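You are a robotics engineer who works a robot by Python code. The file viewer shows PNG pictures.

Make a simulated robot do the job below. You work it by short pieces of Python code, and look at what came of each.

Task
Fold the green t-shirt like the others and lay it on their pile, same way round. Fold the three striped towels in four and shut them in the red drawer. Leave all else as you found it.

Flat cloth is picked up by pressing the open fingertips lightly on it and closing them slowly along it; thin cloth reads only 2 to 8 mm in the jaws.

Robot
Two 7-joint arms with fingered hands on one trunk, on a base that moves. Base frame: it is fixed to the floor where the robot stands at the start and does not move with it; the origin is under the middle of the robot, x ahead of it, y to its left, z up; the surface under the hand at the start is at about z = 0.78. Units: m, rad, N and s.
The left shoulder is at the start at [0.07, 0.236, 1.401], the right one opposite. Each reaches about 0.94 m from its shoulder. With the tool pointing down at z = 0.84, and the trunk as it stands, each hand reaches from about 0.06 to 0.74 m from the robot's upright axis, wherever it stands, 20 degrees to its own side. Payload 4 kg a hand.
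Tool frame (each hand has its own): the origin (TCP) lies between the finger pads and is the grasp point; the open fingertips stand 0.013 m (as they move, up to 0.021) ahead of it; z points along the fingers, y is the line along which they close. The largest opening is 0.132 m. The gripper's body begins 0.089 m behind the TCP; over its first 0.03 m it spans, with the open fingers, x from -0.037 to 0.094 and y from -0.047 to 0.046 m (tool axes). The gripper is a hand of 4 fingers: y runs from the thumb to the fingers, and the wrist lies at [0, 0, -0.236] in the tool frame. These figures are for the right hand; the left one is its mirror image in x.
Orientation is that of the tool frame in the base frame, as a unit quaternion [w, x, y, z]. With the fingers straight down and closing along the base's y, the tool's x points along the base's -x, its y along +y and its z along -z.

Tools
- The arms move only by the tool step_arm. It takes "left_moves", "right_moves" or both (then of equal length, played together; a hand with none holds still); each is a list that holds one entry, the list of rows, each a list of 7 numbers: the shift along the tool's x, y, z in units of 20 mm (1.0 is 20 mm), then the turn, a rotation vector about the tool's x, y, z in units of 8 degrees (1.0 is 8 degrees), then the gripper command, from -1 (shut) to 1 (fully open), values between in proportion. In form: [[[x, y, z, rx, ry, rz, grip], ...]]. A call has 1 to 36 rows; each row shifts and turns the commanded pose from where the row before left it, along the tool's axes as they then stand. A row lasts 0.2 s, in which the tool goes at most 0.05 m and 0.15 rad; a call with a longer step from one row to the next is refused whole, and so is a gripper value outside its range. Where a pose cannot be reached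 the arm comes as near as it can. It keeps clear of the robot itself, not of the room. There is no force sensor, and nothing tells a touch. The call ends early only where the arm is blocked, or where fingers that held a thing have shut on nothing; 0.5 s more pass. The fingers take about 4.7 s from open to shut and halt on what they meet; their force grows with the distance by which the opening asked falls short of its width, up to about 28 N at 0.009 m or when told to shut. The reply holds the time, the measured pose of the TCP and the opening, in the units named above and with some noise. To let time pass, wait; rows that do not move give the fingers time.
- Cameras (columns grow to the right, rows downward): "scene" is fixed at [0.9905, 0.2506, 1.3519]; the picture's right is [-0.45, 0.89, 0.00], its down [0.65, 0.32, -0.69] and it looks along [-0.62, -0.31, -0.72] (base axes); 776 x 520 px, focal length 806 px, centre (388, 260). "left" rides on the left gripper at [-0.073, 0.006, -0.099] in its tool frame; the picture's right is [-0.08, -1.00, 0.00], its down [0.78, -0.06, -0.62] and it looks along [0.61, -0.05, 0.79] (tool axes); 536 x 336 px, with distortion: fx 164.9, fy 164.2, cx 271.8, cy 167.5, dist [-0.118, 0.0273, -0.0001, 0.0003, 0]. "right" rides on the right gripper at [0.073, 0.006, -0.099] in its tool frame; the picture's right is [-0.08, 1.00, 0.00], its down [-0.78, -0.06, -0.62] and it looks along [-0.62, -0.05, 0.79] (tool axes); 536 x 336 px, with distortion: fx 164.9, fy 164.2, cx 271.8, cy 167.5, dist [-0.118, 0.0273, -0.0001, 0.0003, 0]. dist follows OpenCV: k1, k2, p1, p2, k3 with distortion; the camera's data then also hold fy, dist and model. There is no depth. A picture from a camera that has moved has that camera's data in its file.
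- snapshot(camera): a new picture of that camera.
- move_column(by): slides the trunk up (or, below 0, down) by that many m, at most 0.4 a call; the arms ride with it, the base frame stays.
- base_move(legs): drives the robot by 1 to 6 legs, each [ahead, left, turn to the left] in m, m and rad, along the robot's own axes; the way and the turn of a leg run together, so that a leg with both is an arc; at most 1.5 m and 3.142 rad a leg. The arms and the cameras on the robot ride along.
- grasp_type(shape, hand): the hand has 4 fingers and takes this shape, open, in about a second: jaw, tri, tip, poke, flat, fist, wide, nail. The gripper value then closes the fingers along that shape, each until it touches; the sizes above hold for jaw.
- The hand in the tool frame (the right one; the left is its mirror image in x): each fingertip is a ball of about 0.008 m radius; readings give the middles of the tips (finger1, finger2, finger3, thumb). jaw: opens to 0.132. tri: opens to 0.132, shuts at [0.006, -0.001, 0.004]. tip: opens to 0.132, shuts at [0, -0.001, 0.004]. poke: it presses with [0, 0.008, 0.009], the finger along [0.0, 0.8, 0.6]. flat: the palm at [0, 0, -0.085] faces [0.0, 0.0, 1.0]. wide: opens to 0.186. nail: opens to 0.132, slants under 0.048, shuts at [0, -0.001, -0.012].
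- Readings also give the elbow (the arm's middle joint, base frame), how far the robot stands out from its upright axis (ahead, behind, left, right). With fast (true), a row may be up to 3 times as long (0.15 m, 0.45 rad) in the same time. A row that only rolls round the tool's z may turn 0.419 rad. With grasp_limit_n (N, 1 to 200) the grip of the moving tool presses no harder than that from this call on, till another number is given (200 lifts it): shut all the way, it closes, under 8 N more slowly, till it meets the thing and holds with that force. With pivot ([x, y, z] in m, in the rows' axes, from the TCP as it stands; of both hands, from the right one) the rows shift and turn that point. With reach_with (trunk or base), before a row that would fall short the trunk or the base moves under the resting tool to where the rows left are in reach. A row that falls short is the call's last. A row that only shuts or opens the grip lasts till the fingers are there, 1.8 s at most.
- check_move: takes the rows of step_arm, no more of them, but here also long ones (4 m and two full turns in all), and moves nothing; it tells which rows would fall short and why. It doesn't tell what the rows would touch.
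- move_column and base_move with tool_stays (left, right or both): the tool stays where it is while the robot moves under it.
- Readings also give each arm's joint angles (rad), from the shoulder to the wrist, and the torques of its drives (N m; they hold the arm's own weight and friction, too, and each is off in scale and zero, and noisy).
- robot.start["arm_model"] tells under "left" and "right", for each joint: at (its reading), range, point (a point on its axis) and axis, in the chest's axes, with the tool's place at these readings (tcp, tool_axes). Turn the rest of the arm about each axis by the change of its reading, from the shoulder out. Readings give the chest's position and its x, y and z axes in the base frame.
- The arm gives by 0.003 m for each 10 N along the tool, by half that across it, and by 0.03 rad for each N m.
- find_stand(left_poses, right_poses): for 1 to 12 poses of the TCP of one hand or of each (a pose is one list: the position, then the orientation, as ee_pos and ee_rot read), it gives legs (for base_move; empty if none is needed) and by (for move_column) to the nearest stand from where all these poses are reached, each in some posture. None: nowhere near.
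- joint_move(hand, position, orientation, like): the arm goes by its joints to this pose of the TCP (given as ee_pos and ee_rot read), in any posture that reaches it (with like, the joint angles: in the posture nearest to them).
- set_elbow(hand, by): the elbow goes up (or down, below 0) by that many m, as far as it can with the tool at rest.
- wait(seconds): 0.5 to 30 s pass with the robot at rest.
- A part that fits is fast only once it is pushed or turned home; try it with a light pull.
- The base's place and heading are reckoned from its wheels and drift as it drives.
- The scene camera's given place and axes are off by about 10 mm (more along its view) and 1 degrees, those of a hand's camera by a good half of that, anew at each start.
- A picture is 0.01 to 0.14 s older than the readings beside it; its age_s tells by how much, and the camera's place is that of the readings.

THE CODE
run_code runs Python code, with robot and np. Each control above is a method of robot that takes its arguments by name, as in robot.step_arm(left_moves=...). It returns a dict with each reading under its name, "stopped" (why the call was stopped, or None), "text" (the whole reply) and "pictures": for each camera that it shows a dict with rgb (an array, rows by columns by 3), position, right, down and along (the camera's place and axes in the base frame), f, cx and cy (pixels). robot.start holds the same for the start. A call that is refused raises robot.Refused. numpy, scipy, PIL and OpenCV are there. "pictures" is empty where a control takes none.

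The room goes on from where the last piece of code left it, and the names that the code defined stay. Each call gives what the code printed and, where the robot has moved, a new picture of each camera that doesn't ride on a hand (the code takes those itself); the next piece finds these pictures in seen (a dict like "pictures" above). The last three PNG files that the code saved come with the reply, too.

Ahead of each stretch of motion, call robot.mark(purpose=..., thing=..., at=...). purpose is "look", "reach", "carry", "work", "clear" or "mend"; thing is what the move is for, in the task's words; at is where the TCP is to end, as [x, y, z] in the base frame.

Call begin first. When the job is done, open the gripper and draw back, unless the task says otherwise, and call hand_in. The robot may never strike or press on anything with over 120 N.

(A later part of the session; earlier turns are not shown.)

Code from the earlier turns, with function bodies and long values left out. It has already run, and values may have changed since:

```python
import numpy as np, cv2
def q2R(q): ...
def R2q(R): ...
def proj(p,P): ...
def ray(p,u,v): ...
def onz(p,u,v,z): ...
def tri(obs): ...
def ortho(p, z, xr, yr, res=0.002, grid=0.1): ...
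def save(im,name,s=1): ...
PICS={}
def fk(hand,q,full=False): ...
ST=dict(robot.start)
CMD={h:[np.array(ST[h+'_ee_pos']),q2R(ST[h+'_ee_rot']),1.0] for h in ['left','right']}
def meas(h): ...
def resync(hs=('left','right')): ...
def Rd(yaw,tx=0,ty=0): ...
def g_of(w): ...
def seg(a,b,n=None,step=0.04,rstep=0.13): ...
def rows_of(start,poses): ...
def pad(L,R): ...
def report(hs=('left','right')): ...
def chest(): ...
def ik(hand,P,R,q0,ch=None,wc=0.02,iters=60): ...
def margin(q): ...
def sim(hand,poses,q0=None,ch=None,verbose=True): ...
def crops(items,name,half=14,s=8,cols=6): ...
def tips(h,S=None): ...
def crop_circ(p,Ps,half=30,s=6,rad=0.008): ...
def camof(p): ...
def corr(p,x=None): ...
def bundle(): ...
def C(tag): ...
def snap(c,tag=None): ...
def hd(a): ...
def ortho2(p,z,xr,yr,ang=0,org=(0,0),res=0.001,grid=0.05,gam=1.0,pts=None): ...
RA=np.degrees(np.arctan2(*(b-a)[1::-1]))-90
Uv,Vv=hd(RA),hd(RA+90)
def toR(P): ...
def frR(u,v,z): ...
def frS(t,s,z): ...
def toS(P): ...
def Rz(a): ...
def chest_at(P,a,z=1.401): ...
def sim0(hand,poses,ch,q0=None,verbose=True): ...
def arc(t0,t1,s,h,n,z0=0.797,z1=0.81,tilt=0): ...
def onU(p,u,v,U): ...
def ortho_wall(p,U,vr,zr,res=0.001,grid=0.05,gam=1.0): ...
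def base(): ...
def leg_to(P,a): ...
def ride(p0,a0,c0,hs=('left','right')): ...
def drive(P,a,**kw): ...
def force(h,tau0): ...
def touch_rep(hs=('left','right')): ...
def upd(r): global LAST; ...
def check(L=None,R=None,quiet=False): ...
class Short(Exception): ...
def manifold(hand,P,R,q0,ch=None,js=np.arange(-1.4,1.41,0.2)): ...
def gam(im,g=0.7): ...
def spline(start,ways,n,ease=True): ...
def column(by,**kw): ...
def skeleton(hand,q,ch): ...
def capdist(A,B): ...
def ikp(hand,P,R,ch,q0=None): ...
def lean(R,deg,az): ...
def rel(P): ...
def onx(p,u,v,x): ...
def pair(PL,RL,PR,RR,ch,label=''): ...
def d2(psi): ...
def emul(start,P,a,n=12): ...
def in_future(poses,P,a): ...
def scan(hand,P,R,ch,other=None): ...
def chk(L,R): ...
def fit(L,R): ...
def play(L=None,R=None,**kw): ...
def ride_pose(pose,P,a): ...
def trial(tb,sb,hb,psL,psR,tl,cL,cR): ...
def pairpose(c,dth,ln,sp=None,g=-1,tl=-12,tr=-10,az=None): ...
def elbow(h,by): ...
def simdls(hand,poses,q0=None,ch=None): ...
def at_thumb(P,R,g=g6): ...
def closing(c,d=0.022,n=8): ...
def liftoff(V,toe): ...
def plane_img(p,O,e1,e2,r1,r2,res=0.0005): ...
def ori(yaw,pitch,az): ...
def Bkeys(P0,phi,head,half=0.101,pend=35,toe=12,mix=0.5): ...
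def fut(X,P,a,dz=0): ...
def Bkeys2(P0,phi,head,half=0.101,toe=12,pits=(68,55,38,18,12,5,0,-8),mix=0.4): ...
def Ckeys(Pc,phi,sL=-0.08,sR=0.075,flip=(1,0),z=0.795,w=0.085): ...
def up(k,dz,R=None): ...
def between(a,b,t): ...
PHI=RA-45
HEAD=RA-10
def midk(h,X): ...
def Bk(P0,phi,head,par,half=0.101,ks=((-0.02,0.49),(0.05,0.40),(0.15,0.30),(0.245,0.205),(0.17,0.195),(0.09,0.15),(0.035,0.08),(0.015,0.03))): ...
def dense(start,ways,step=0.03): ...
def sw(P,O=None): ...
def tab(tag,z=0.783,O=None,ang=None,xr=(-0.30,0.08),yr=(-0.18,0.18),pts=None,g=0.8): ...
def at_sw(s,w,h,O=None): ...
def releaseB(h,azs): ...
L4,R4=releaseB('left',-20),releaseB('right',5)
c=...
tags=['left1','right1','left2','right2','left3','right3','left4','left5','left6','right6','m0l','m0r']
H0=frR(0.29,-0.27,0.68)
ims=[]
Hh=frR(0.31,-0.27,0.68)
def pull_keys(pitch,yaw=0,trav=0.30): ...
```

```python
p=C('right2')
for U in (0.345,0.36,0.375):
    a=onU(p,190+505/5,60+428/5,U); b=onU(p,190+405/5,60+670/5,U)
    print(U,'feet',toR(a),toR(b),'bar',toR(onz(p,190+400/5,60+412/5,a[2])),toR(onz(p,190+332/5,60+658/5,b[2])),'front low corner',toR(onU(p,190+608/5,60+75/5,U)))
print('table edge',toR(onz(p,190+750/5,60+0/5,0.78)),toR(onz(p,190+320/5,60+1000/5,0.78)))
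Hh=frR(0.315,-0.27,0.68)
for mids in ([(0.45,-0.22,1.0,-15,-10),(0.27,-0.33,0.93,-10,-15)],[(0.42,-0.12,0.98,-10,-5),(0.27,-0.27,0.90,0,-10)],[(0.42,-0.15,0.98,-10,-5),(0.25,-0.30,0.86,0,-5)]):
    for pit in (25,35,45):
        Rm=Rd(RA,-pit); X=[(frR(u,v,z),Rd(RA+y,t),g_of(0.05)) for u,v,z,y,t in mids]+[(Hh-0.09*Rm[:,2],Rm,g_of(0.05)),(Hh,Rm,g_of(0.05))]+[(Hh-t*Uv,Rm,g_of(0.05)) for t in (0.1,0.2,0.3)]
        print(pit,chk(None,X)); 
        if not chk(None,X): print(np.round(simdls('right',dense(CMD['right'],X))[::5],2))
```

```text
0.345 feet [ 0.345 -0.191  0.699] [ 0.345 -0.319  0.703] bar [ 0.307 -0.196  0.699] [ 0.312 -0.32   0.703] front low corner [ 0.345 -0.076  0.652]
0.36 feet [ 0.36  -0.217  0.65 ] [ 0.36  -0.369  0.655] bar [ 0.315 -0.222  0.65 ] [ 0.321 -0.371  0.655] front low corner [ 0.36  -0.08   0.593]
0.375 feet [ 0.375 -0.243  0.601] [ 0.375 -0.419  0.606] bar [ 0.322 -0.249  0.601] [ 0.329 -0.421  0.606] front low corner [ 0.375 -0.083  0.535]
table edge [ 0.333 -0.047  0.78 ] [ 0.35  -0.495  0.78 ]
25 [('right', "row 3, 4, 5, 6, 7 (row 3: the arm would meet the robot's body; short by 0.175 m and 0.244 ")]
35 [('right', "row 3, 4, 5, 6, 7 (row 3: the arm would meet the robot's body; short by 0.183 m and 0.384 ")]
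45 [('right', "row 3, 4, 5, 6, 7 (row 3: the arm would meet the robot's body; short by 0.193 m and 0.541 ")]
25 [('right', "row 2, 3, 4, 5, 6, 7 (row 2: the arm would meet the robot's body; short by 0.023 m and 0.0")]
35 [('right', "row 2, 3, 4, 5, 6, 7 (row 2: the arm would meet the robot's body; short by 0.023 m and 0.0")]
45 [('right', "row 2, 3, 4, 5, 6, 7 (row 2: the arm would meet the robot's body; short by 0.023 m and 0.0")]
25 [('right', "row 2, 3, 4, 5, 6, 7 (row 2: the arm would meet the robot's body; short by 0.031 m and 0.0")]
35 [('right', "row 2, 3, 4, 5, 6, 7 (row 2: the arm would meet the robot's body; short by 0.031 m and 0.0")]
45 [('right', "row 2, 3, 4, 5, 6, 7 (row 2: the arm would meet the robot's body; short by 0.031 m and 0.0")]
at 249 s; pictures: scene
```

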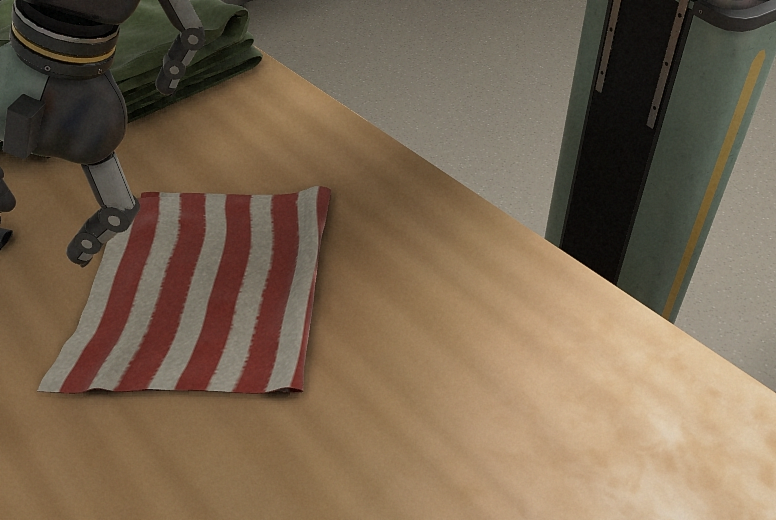

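```python
robot.mark(purpose='reach',thing='red drawer',at=[float(x) for x in Hh])
drive(base()[0],RA-52); resync()
print(toR(meas('left')[0]),toR(meas('right')[0]))
snap('right','d0r'); snap('left','d0l'); snap('scene','d0s')
Rm=Rd(RA,-40); W1=(frR(0.235,-0.27,0.87),Rd(RA-12,-28),g_of(0.05))
X=spline(CMD['right'],[(frR(0.29,-0.29,0.935),between(CMD['right'],W1,0.5)[1],g_of(0.05)),W1],8)
rest=[(Hh-0.09*Rm[:,2],Rm,g_of(0.05)),(Hh,Rm,g_of(0.05))]+[(Hh-t*Uv,Rm,g_of(0.05)) for t in (0.1,0.2,0.3)]
print(chk(None,X+rest))
save(np.vstack([PICS['d0l']['rgb'],PICS['d0r']['rgb']]),'a.png',1.5)
```

```text
base [0.129 0.148 0.   ] -74.31 wanted [0.124 0.142 0.   ] -72.87
left [ 0.4018 -0.5015  0.9526] err mm [-0.7  1.6  0.6] rot err deg [ 0.1 -0.3  0.6] w 0.0498 q [ 0.84  0.36 -1.06  1.33 -1.05 -0.81  1.3 ]
right [ 0.2155 -0.4251  0.9513] err mm [-1.8  1.7 -0.7] rot err deg [ 0.1 -0.1  0.8] w 0.0495 q [ 0.09  0.09 -0.5   1.82  0.38 -1.62  0.48]
[ 0.554 -0.325  0.953] [ 0.353 -0.32   0.951]
[]
at 251 s; pictures: scene, a.png
```

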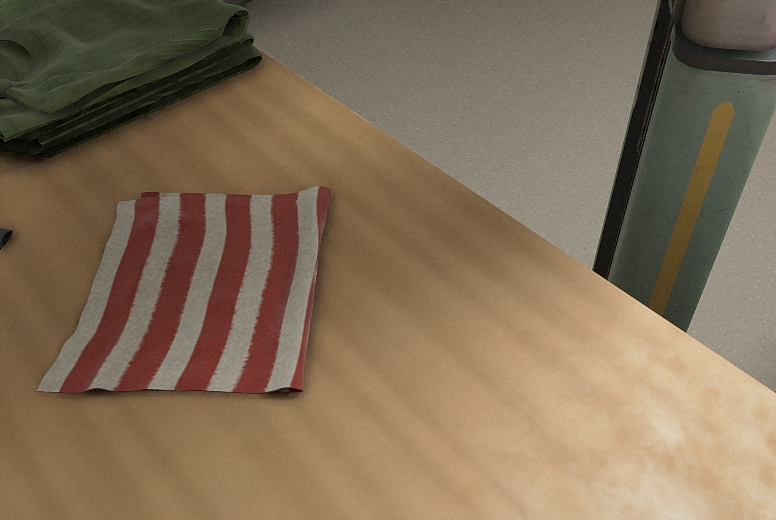

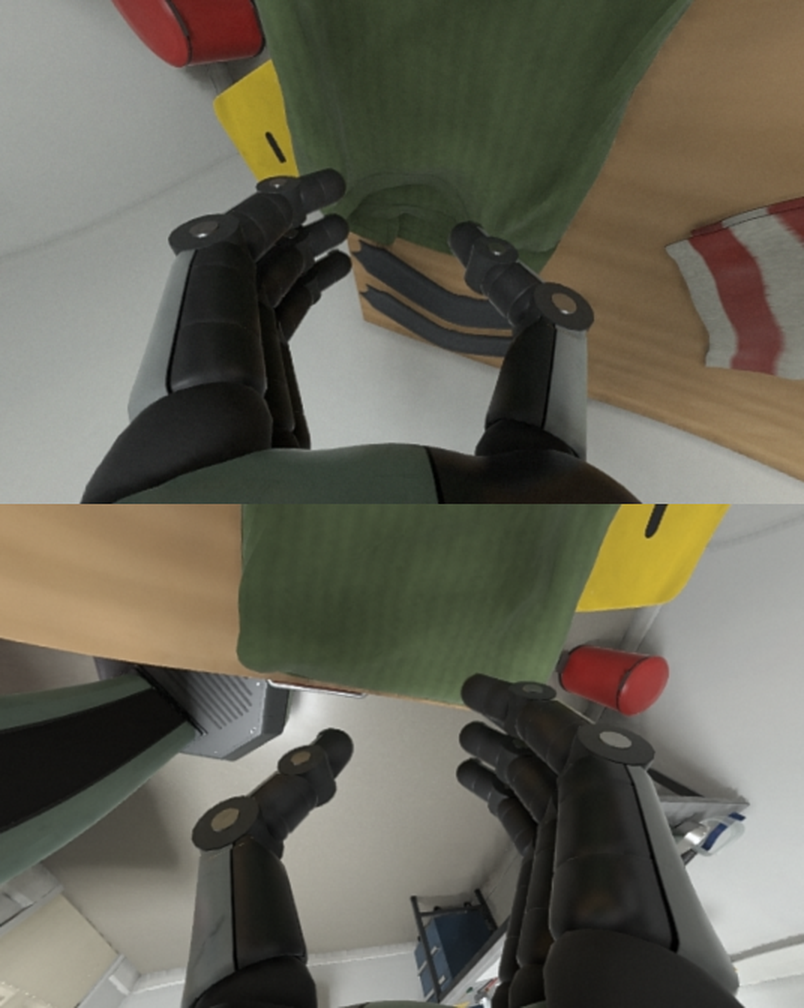

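```python
play(None,X); snap('right','d1r')
save(gam(PICS['d1r']['rgb'],0.8),'a.png',2.5)
```

```text
right [ 0.1239 -0.3352  0.8703] err mm [0.5 0.8 0.3] rot err deg [-0.   0.2 -0. ] w 0.0497 q [-0.35 -0.04  0.21  1.92 -0.96 -1.05  0.03]
at 255 s; pictures: scene, a.png
```

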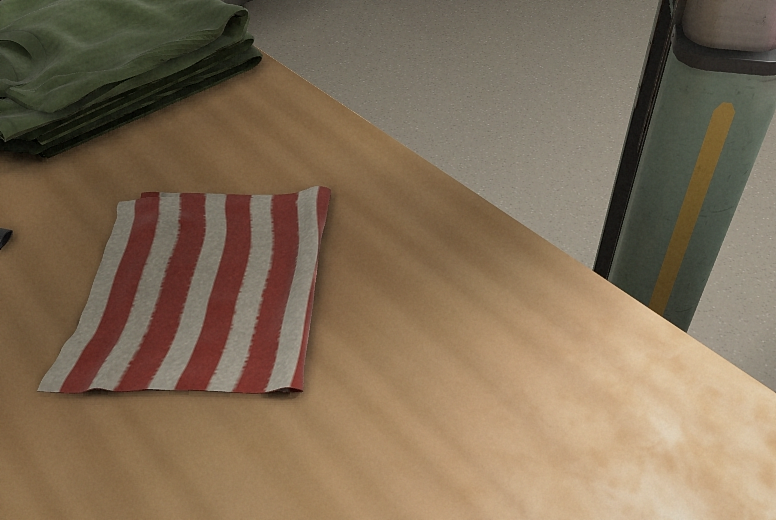

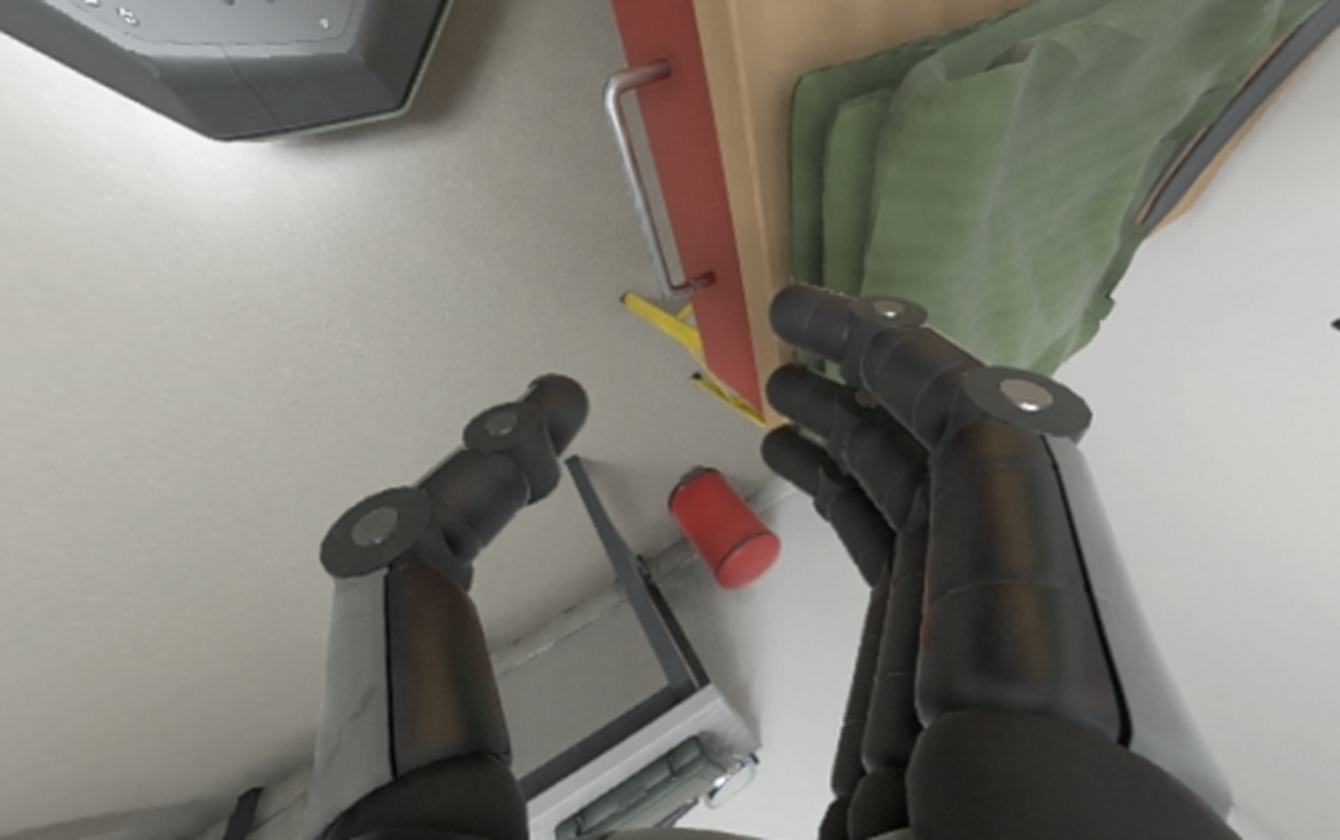

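```python
crops([('d0r',180,119),('d0r',243,127),('d1r',245,34),('d1r',269,117),('d1r',266,27),('d1r',285,111)],'a.png',half=14,s=9,cols=6)
for a,b in (((180,119),(245,34)),((243,127),(269,117))):
    X_,e=tri([(C('d0r'),*a),(C('d1r'),*b)]); print(toR(X_),e)
for U in (0.345,0.355,0.365):
    print(U,toR(onU(C('d1r'),266,27,U)),toR(onU(C('d1r'),285,111,U)),'lower edge',toR(onU(C('d1r'),245,0,U)),toR(onU(C('d1r'),283,146,U)))
print('table edge',toR(onz(C('d1r'),293,0,0.78)),toR(onz(C('d1r'),311,130,0.78)))
```

```text
[ 0.308 -0.198  0.705] [array([-1.1, -0.5]), array([-0.1,  2. ])]
[ 0.307 -0.324  0.704] [array([-0.6, -0.5]), array([-0.1,  1. ])]
0.345 [ 0.345 -0.196  0.698] [ 0.345 -0.33   0.695] lower edge [ 0.345 -0.156  0.653] [ 0.345 -0.445  0.641]
0.355 [ 0.355 -0.196  0.679] [ 0.355 -0.341  0.676] lower edge [ 0.355 -0.153  0.63 ] [ 0.355 -0.464  0.618]
0.365 [ 0.365 -0.196  0.66 ] [ 0.365 -0.351  0.656] lower edge [ 0.365 -0.15   0.608] [ 0.365 -0.482  0.594]
table edge [ 0.338 -0.18   0.78 ] [ 0.337 -0.334  0.78 ]
at 255 s; pictures: a.png
```

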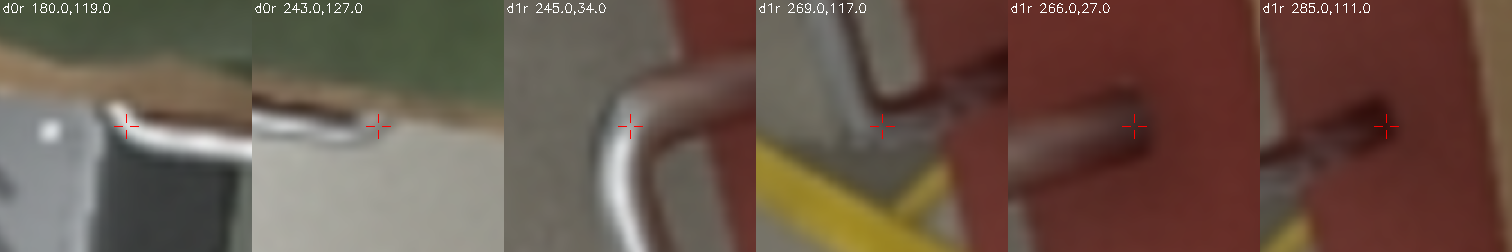

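```python
Hh=frR(0.307,-0.261,0.704); RH=Rd(RA,-55); gH=g_of(0.04)
X=spline(CMD['right'],[(frR(0.225,-0.263,0.79),between(CMD['right'],(Hh,RH,gH),0.7)[1],gH),(Hh-0.045*RH[:,2],RH,gH)],8)
rest=[(Hh,RH,gH)]+[(Hh-t*Uv,RH,gH) for t in (0.1,0.2,0.3,0.36)]
c=chk(None,X+rest); print(c)
if not c:
    play(None,X); p=snap('right','d2r')
    im=gam(PICS['d2r']['rgb'],0.8); im=cv2.resize(im,None,fx=2.5,fy=2.5,interpolation=cv2.INTER_CUBIC)
    uv,ok=proj(p,Hh+np.outer(np.linspace(-0.063,0.063,9),Vv))
    for a in uv: cv2.circle(im,(int(a[0]*2.5+0.75),int(a[1]*2.5+0.75)),3,(0,255,0),-1)
    save(im,'a.png')
```

```text
[]
right [ 0.1593 -0.3401  0.7298] err mm [-0.1  0.  -0. ] rot err deg [-0.2 -0.1 -0.2] w 0.0395 q [-0.12  0.09  0.21  0.98 -0.94 -0.14 -0.58]
at 257 s; pictures: scene, a.png
```

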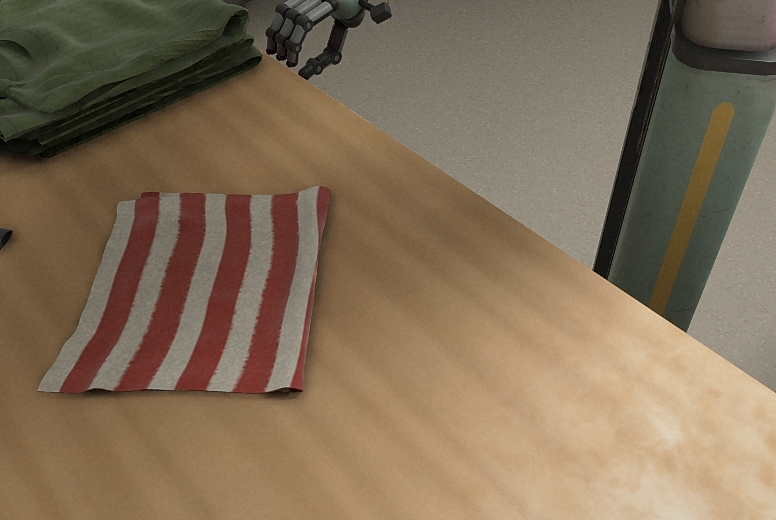

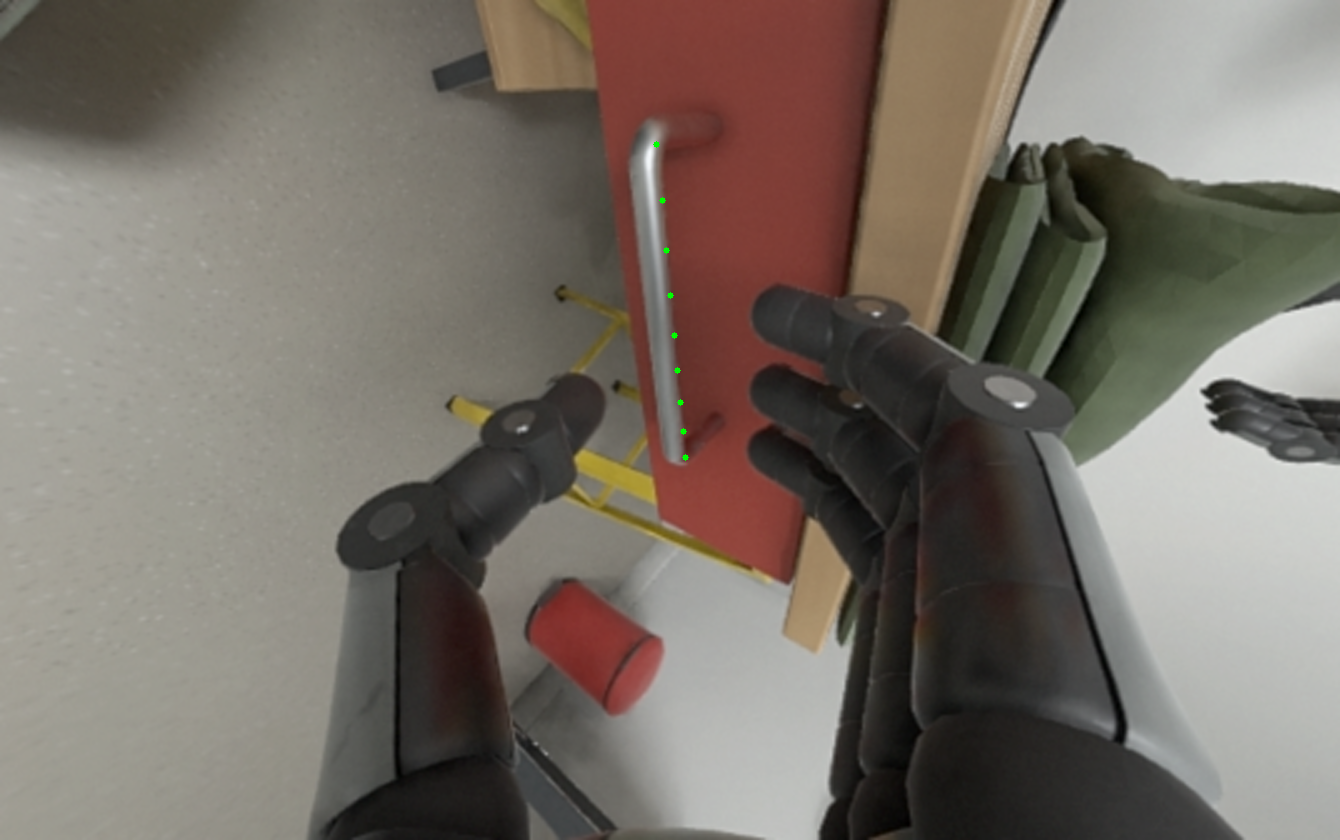

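```python
A,e=tri([(C('d1r'),245,35),(C('d2r'),259,54),(C('d0r'),180,120)]); print(toR(A),e)
B,e=tri([(C('d1r'),269,117),(C('d2r'),270.5,182),(C('d0r'),242,128)]); print(toR(B),e)
F1,e=tri([(C('d1r'),266,27),(C('d2r'),286,50)]); print('foot',toR(F1),e)
F2,e=tri([(C('d1r'),285,111),(C('d2r'),287.5,168)]); print('foot',toR(F2),e)
Uf=(F1@Uv+F2@Uv)/2
print('front corners',toR(onU(C('d2r'),264,208,Uf)),toR(onU(C('d2r'),316,233,Uf)),toR(onU(C('d2r'),352,2,Uf)),toR(onU(C('d2r'),235,2,Uf)))
```

```text
[ 0.307 -0.197  0.703] [array([-1.7,  1. ]), array([1.8, 2.5]), array([-1.1, -1. ])]
[ 0.305 -0.323  0.702] [array([-1.4,  0.7]), array([1.4, 0.4]), array([-0.2, -1. ])]
foot [ 0.342 -0.195  0.703] [array([-0. , -0.4]), array([0. , 0.5])]
foot [ 0.342 -0.327  0.702] [array([-0. ,  0.1]), array([ 0. , -0.1])]
front corners [ 0.342 -0.45   0.646] [ 0.342 -0.445  0.754] [ 0.342 -0.169  0.754] [ 0.342 -0.153  0.652]
at 257 s; pictures: none, as the robot has not moved
```

```python
Hh=frR(0.305,-0.260,0.7015); G=Hh+0.002*RH[:,2]
robot.mark(purpose='reach',thing='red drawer',at=[float(x) for x in G])
play(None,seg(CMD['right'],(G,RH,g_of(0.034)),n=4)+[(G,RH,-1),(G,RH,-1)])
T0={'right':np.array(ST['right_joint torques']),'left':np.array(ST['left_joint torques'])}
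snap('right','d3r'); print(ST['right_fingertips'])
save(gam(PICS['d3r']['rgb'],0.8),'a.png',2)
```

```text
right [ 0.1959 -0.3526  0.6993] err mm [ 2.  -0.4 -1.1] rot err deg [-0.   0.  -0.3] w 0.0062 q [ 0.02  0.07  0.14  0.71 -0.86 -0.06 -0.68]
[[0.0227, 0.0068, 0.0036], [-0.0001, 0.0073, 0.0048], [-0.0226, 0.0065, 0.0049], [-0.0004, -0.0132, 0.0027]]
at 260 s; pictures: scene, a.png
```

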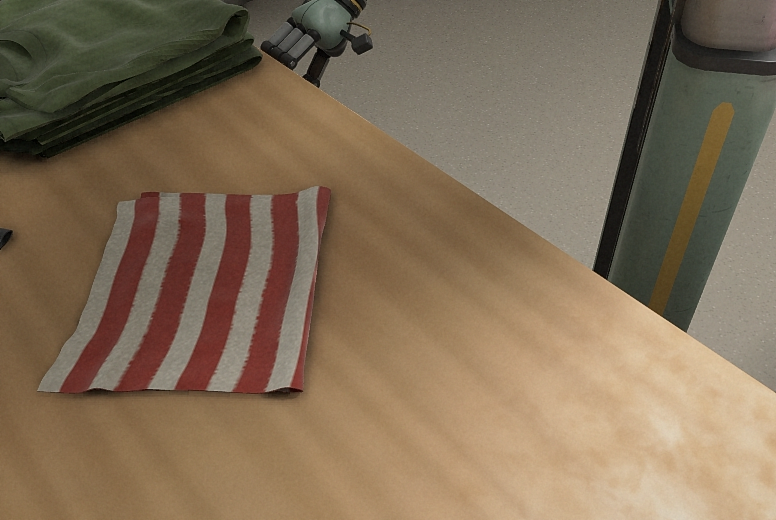

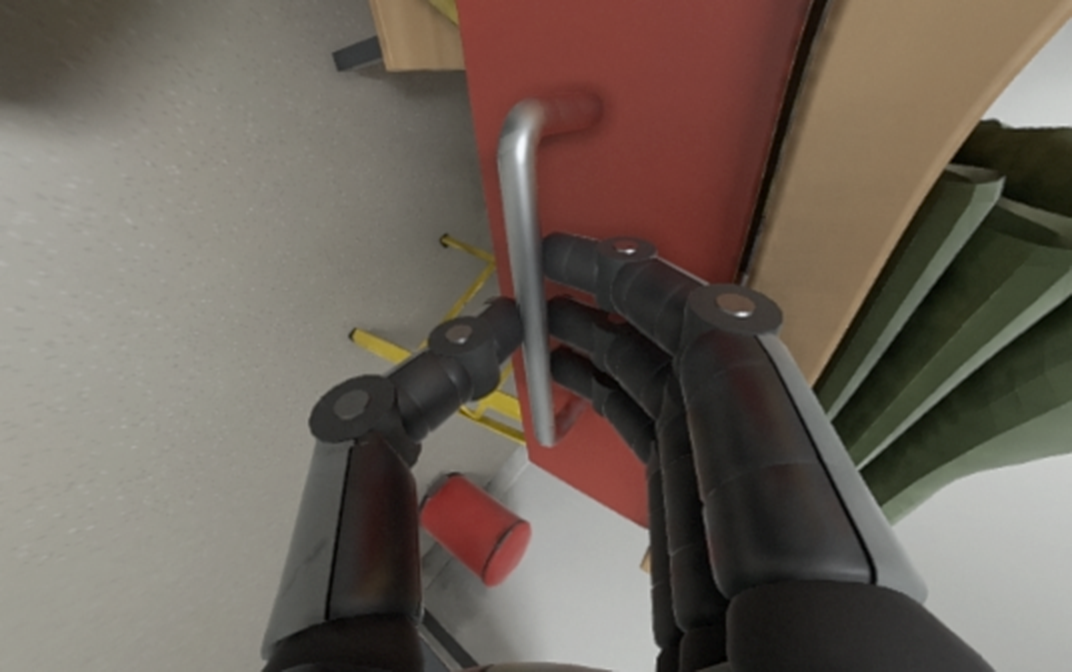

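```python
robot.mark(purpose='work',thing='red drawer',at=[float(x) for x in G-0.18*Uv])
ds=[0.004,0.01,0.018,0.03,0.045,0.063,0.083,0.103,0.123,0.143,0.163,0.18]
play(None,[(G-d*Uv,RH,-1) for d in ds])
print(toR(meas('right')[0]))
for c in ('left','right','scene'): snap(c,'d4'+c[0])
save(np.vstack([gam(PICS['d4l']['rgb'],0.8),gam(PICS['d4r']['rgb'],0.8)]),'a.png',1.6)
```

```text
right [ 0.0342 -0.2883  0.6992] err mm [ 8.5 -0.2 -1.2] rot err deg [-0.1 -0.4 -0.2] w 0.0056 q [-0.13  0.29  0.23  0.67 -1.09  0.11 -0.74]
[ 0.135 -0.257  0.699]
at 263 s; pictures: scene, a.png
```

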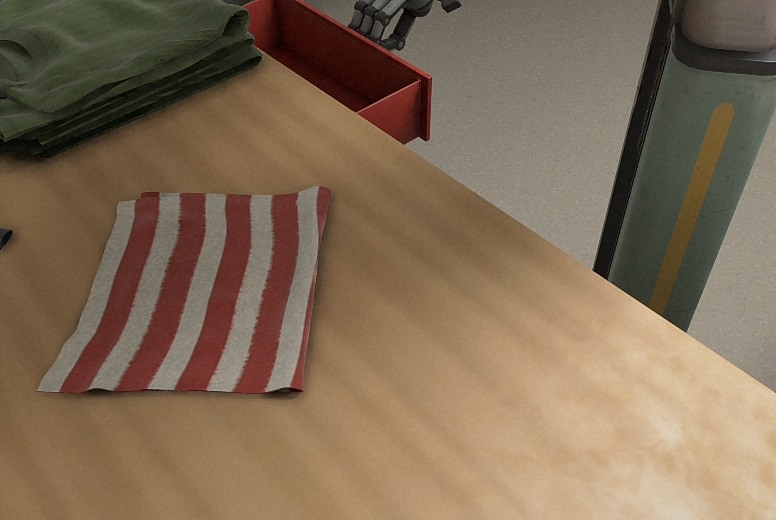

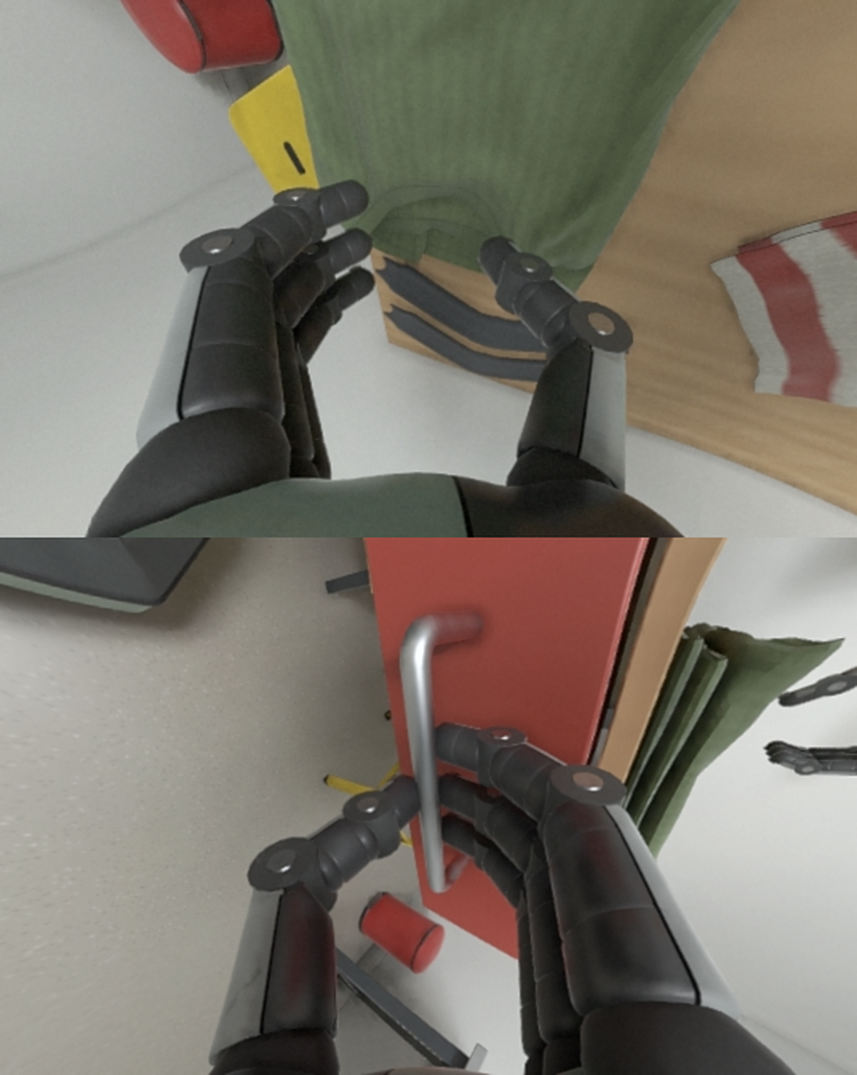

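```python
def lag(): return (meas('right')[0]-CMD['right'][0])@Uv
d=0.18
for k in range(3):
    step=0.012 if k==0 else 0.025
    X=[(G-(d+step*t)*Uv,RH,-1) for t in ((1,) if k==0 else (0.5,1))]; d+=step
    play(None,X,quiet=True); print(round(d,3),'lag',round(lag()*1000,1),toR(meas('right')[0]),ST['right_grip_width'],np.round(ST['right_joint torques'],1))
    if lag()>0.0135 or ST['right_grip_width']<0.002: break
snap('right','d5r'); save(gam(PICS['d5r']['rgb'],0.8),'a.png',1.6)
```

```text
0.192 lag 7.7 [ 0.122 -0.257  0.699] 0.0055 [ 0.2 17.5  5.2  3.2  0.3  0.4  0.1]
0.217 lag 8.1 [ 0.098 -0.257  0.699] 0.0055 [-0.1 18.9  5.   2.6  0.2  0.5  0. ]
0.242 lag 8.9 [ 0.074 -0.256  0.699] 0.0055 [ 0.2 20.6  4.7  1.7  0.6  0.6  0. ]
at 265 s; pictures: scene, a.png
```

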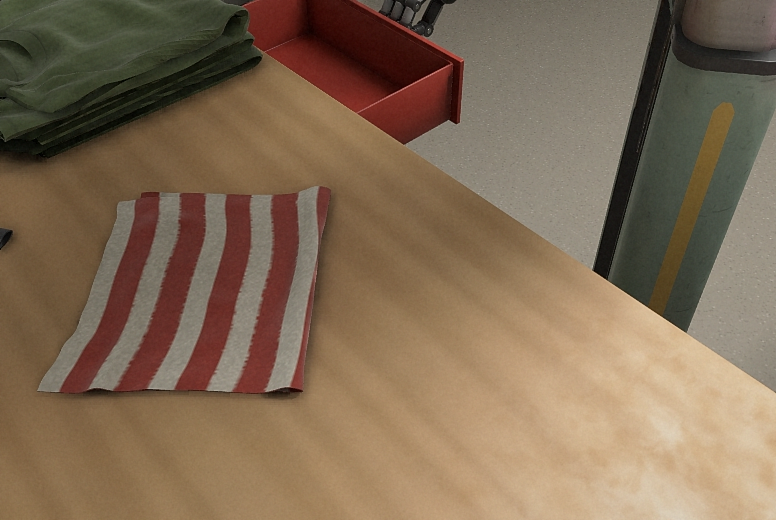

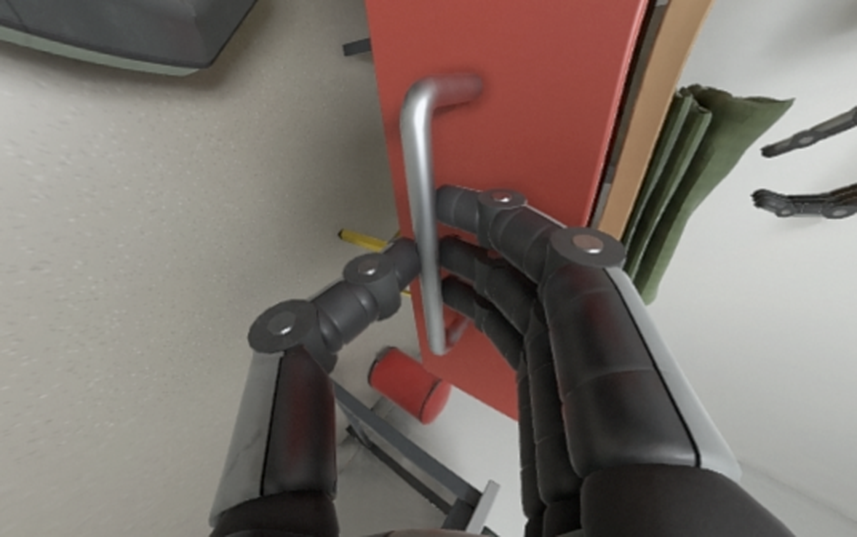

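```python
for k in range(5):
    step=0.022
    X=[(G-(d+step*t)*Uv,RH,-1) for t in (0.5,1)]; d+=step
    play(None,X,quiet=True); print(round(d,3),'lag',round(lag()*1000,1),toR(meas('right')[0]),ST['right_grip_width'],np.round(ST['right_joint torques'],1))
    if lag()>0.0125 or ST['right_grip_width']<0.003: break
snap('right','d6r'); snap('scene','d6s'); save(gam(PICS['d6r']['rgb'],0.8),'a.png',1.6)
```

```text
0.264 lag 8.8 [ 0.051 -0.256  0.699] 0.0055 [ 1.  21.8  4.   0.5  0.6  0.8  0.1]
0.286 lag 8.7 [ 0.029 -0.255  0.699] 0.0055 [ 1.8 23.8  3.6 -0.9  0.6  1.1  0.1]
0.308 lag 9.2 [ 0.008 -0.255  0.699] 0.0055 [ 2.6 25.2  4.3 -2.4  1.2  1.3  0.1]
0.33 lag 10.3 [-0.013 -0.255  0.698] 0.0055 [ 2.5 25.9  4.  -4.5  1.3  1.2  0.1]
0.352 lag 6.8 [-0.039 -0.26   0.704] 0.0035 [-2.  11.8 -0.5 -3.6  0.7 -2.3  0.1]
at 269 s; pictures: scene, a.png
```

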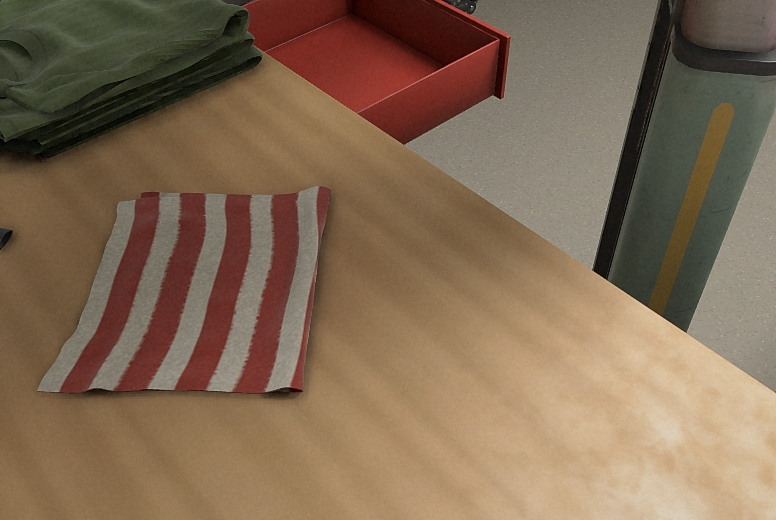

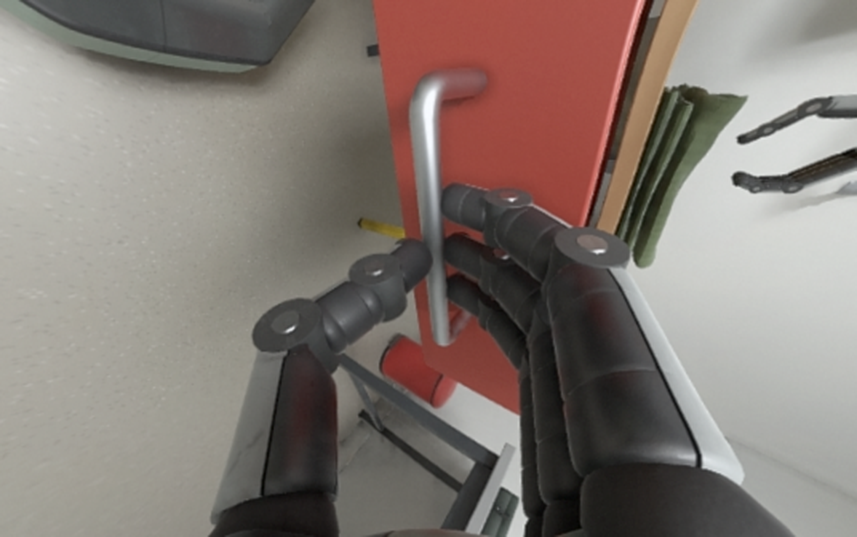

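```python
S=C('d6s')
save(gam(PICS['d6s']['rgb'][0:170,220:540],0.7),'a.png',4)
print('front outer top L',toR(onz(S,510,39,0.754)),'front outer low L',toR(onz(S,503,98,0.648)))
for z in (0.73,0.74,0.75): print(z,'side top front',toR(onz(S,498,40,z)),'side top at table',toR(onz(S,362,111,z)))
for z in (0.65,0.66,0.67): print(z,'floor far corner',toR(onz(S,351,14,z)),'floor far edge',toR(onz(S,267,52,z)),'floor front edge',toR(onz(S,444,64,z)))
print('table edge by scene',toR(onz(S,270,55,0.78)),toR(onz(S,590,270,0.78)))
p=C('d6r'); print([toR(onU(p,268,52,U)) for U in (-0.035,-0.03,-0.025)])
```

```text
front outer top L [ 0.029 -0.062  0.754] front outer low L [ 0.021 -0.068  0.648]
0.73 side top front [ 0.011 -0.098  0.73 ] side top at table [ 0.277 -0.098  0.73 ]
0.74 side top front [ 0.025 -0.087  0.74 ] side top at table [ 0.286 -0.087  0.74 ]
0.75 side top front [ 0.038 -0.076  0.75 ] side top at table [ 0.295 -0.076  0.75 ]
0.65 floor far corner [ 0.031 -0.416  0.65 ] floor far edge [ 0.212 -0.414  0.65 ] floor front edge [ 0.023 -0.194  0.65 ]
0.66 floor far corner [ 0.043 -0.402  0.66 ] floor far edge [ 0.221 -0.399  0.66 ] floor front edge [ 0.035 -0.183  0.66 ]
0.67 floor far corner [ 0.054 -0.387  0.67 ] floor far edge [ 0.23  -0.385  0.67 ] floor front edge [ 0.047 -0.172  0.67 ]
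table edge by scene [ 0.33  -0.221  0.78 ] [0.329 0.31  0.78 ]
[array([-0.035, -0.193,  0.708]), array([-0.03 , -0.193,  0.704]), array([-0.025, -0.193,  0.701])]
at 269 s; pictures: a.png
```

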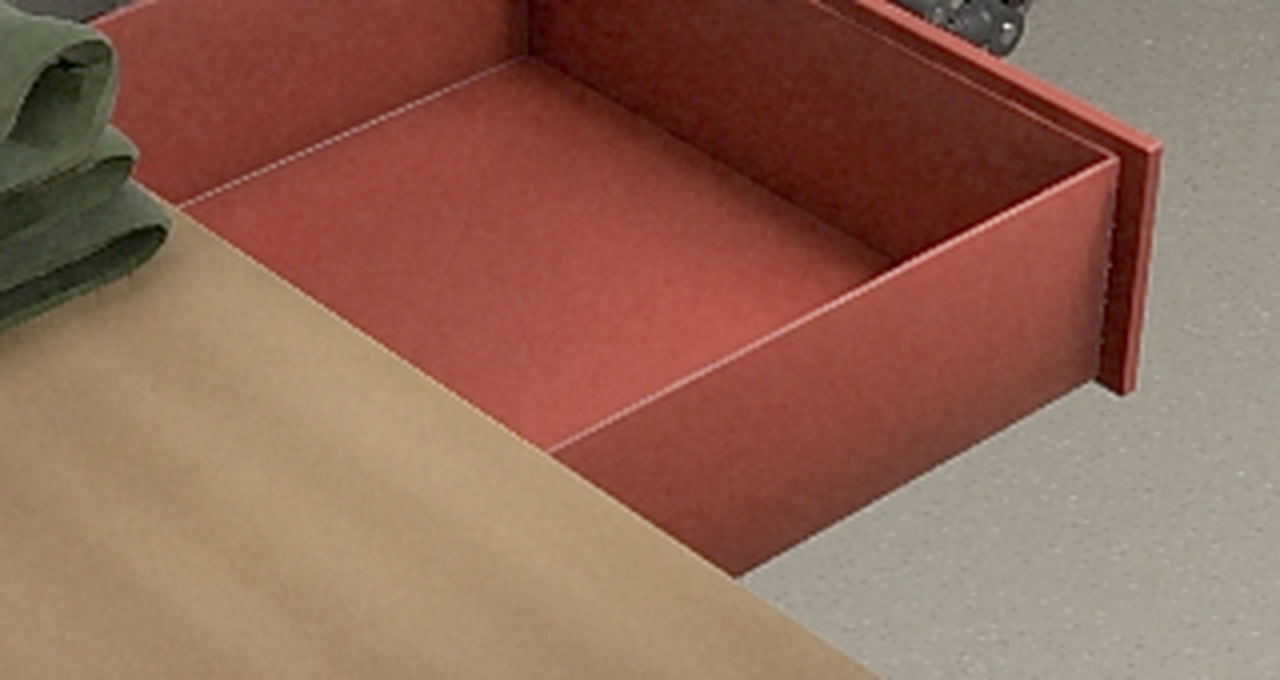

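```python
resync(); CMD['right'][2]=-1; CMD['left'][2]=g_of(0.05)
BP=frR(0.127,0.145,0)
gC=g_of(0.085)
cl=(at_sw(0.163,-0.024,0.015),Rd(PHI-90,-2),gC); cr=(at_sw(0.017,-0.024,0.015),Rd(PHI+90,-2),gC)
def pairpose(c,ang,half=0.073,pitch=0,az=0,g=-1,yawoff=(0,0)):
    """ang: heading from the right hand to the left one (base deg); left flipped"""
    return (c+half*hd(ang),lean(Rd(ang+90+yawoff[0]),pitch,az),g),(c-half*hd(ang),lean(Rd(ang-90+yawoff[1]),pitch,az),g)
def chain(hD,chD,BD=BP,lift=0.22):
    Ls=[up(cl,0.13),cl,up(cl,0.13)];Rs=[up(cr,0.13),cr,up(cr,0.13)]
    Ls,Rs=fut(Ls,BP,HEAD),fut(Rs,BP,HEAD)
    # carry pose: the one that rides to above the drawer
    a,b=pairpose(frR(0.157,-0.34,1.0),RA)
    a,b=fut([a],BD,RA+hD)[0],fut([b],BD,RA+hD)[0]
    c0=(Ls[-1][0]+Rs[-1][0])/2; c1=(a[0]+b[0])/2; d0=Ls[-1][0]-Rs[-1][0]; d1=a[0]-b[0]
    a0=np.degrees(np.arctan2(d0[1],d0[0])); a1=np.degrees(np.arctan2(d1[1],d1[0])); a1=a0+((a1-a0+180)%360-180)
    for t in (0.33,0.66,1):
        x,y=pairpose(c0+(c1-c0)*t,a0+(a1-a0)*t); Ls.append(x);Rs.append(y)
    for V,z,pit in ((-0.38,0.77,0),(-0.34,0.72,10),(-0.31,0.685,25),(-0.27,0.685,30)):
        x,y=pairpose(frR(0.157,V,z),RA,pitch=pit,az=RA-90)
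        Ls+=fut([x],BD,RA+hD,1.45-chD);Rs+=fut([y],BD,RA+hD,1.45-chD)
    return Ls,Rs
G1=CMD['right'][0]
Rpre=[(G1-0.04*RH[:,2],RH,g_of(0.04)),(frR(-0.02,-0.28,0.86),Rd(RA-5,-30),g_of(0.06)),(frR(0.18,-0.33,0.97),Rd(RA-5,-10),gC)]
for hD in (-65,-75,-85,-95):
    for chD in (1.33,1.25):
        Ls,Rs=chain(hD,chD)
        Lpre=[between(CMD['left'],Ls[0],t) for t in (0.5,0.9,1)]
        print(hD,chD,chk(Lpre+Ls,Rpre+Rs))
```

```text
-65 1.33 [('left ', "row 10 (row 10: the arm would meet the robot's body; short by 0.011 m and 0.0 rad; another"), ('right', 'row 9 (row 9: joint 5, 7 at its end (1 is at the shoulder); short by 0.007 m and 0.035 rad')]
-65 1.25 [('right', 'row 9 (row 9: joint 5, 7 at its end (1 is at the shoulder); short by 0.007 m and 0.035 rad')]
-75 1.33 []
-75 1.25 []
-85 1.33 []
-85 1.25 []
-95 1.33 []
-95 1.25 []
at 269 s; pictures: scene
```

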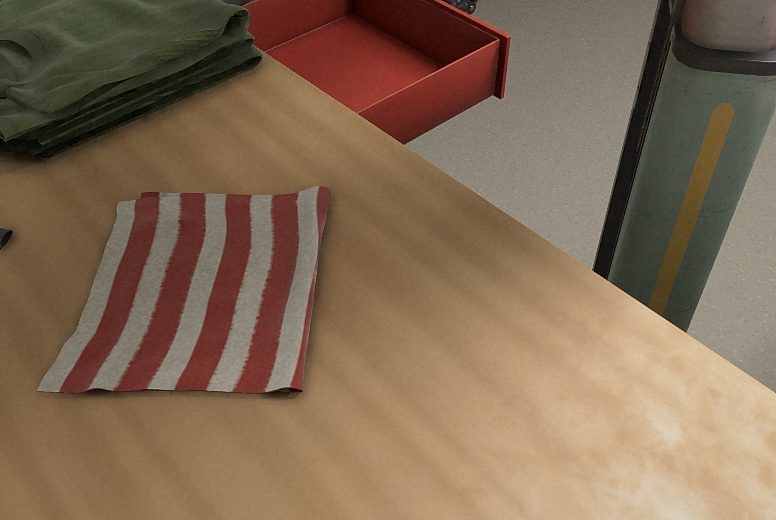

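```python
hl,hr=fut([up(cl,0.15)],BP,HEAD)[0],fut([up(cr,0.15)],BP,HEAD)[0]
print(toR(hl[0]),toR(hr[0]))
R0=[(G1,RH,g_of(0.03))]
RR=R0+spline(R0[0],[(G1-0.035*RH[:,2],RH,g_of(0.045)),(frR(-0.04,-0.28,0.83),Rd(RA-5,-35),g_of(0.06)),(frR(0.17,-0.35,0.96),Rd(RA-5,-10),gC),hr],21)
LL=spline(CMD['left'],[up(between(CMD['left'],hl,0.5),0.005),hl],18)
c=chk(LL,RR); print(c)
if not c:
    robot.mark(purpose='clear',thing='red drawer',at=[float(x) for x in hr[0]])
    play(LL,RR)
    snap('right','d7r');snap('left','d7l')
    robot.mark(purpose='reach',thing='red striped towel',at=[float(x) for x in (cl[0]+cr[0])/2])
    drive(BP,HEAD); 
    for c in ('left','right','scene'): snap(c,'m1'+c[0])
    save(np.vstack([gam(PICS['m1l']['rgb'],0.8),gam(PICS['m1r']['rgb'],0.8)]),'b.png',1.4)
    save(np.hstack([tab('m1s',0.786),tab('m1l',0.786),tab('m1r',0.786)]),'a.png',1.4)
```

```text
[ 0.445 -0.177  0.945] [ 0.449 -0.322  0.945]
[]
left [ 0.3518 -0.3237  0.9448] err mm [-0.9 -0.3 -0.2] rot err deg [-0.  -0.   0.1] w 0.0837 q [ 1.26  0.37 -1.77  1.66 -1.26 -0.29  0.65]
right [ 0.3026 -0.4577  0.9358] err mm [-1.8  3.5 -9.2] rot err deg [0.1 0.7 0.3] w 0.0842 q [ 1.21  0.13 -1.6   1.07 -1.3  -0.28  1.51]
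base [0.123 0.143 0.   ] -30.08 wanted [0.127 0.145 0.   ] -30.87
left [ 0.5859 -0.0836  0.9448] err mm [ 1.4 -0.8 -0.2] rot err deg [-0.1 -0.  -0.2] w 0.0837 q [ 1.26  0.37 -1.77  1.66 -1.26 -0.29  0.65]
right [ 0.6441 -0.2144  0.9356] err mm [-1.9  0.8 -9.4] rot err deg [-0.4  0.6  0.1] w 0.0842 q [ 1.21  0.13 -1.6   1.07 -1.29 -0.28  1.51]
at 278 s; pictures: scene, b.png, a.png
```

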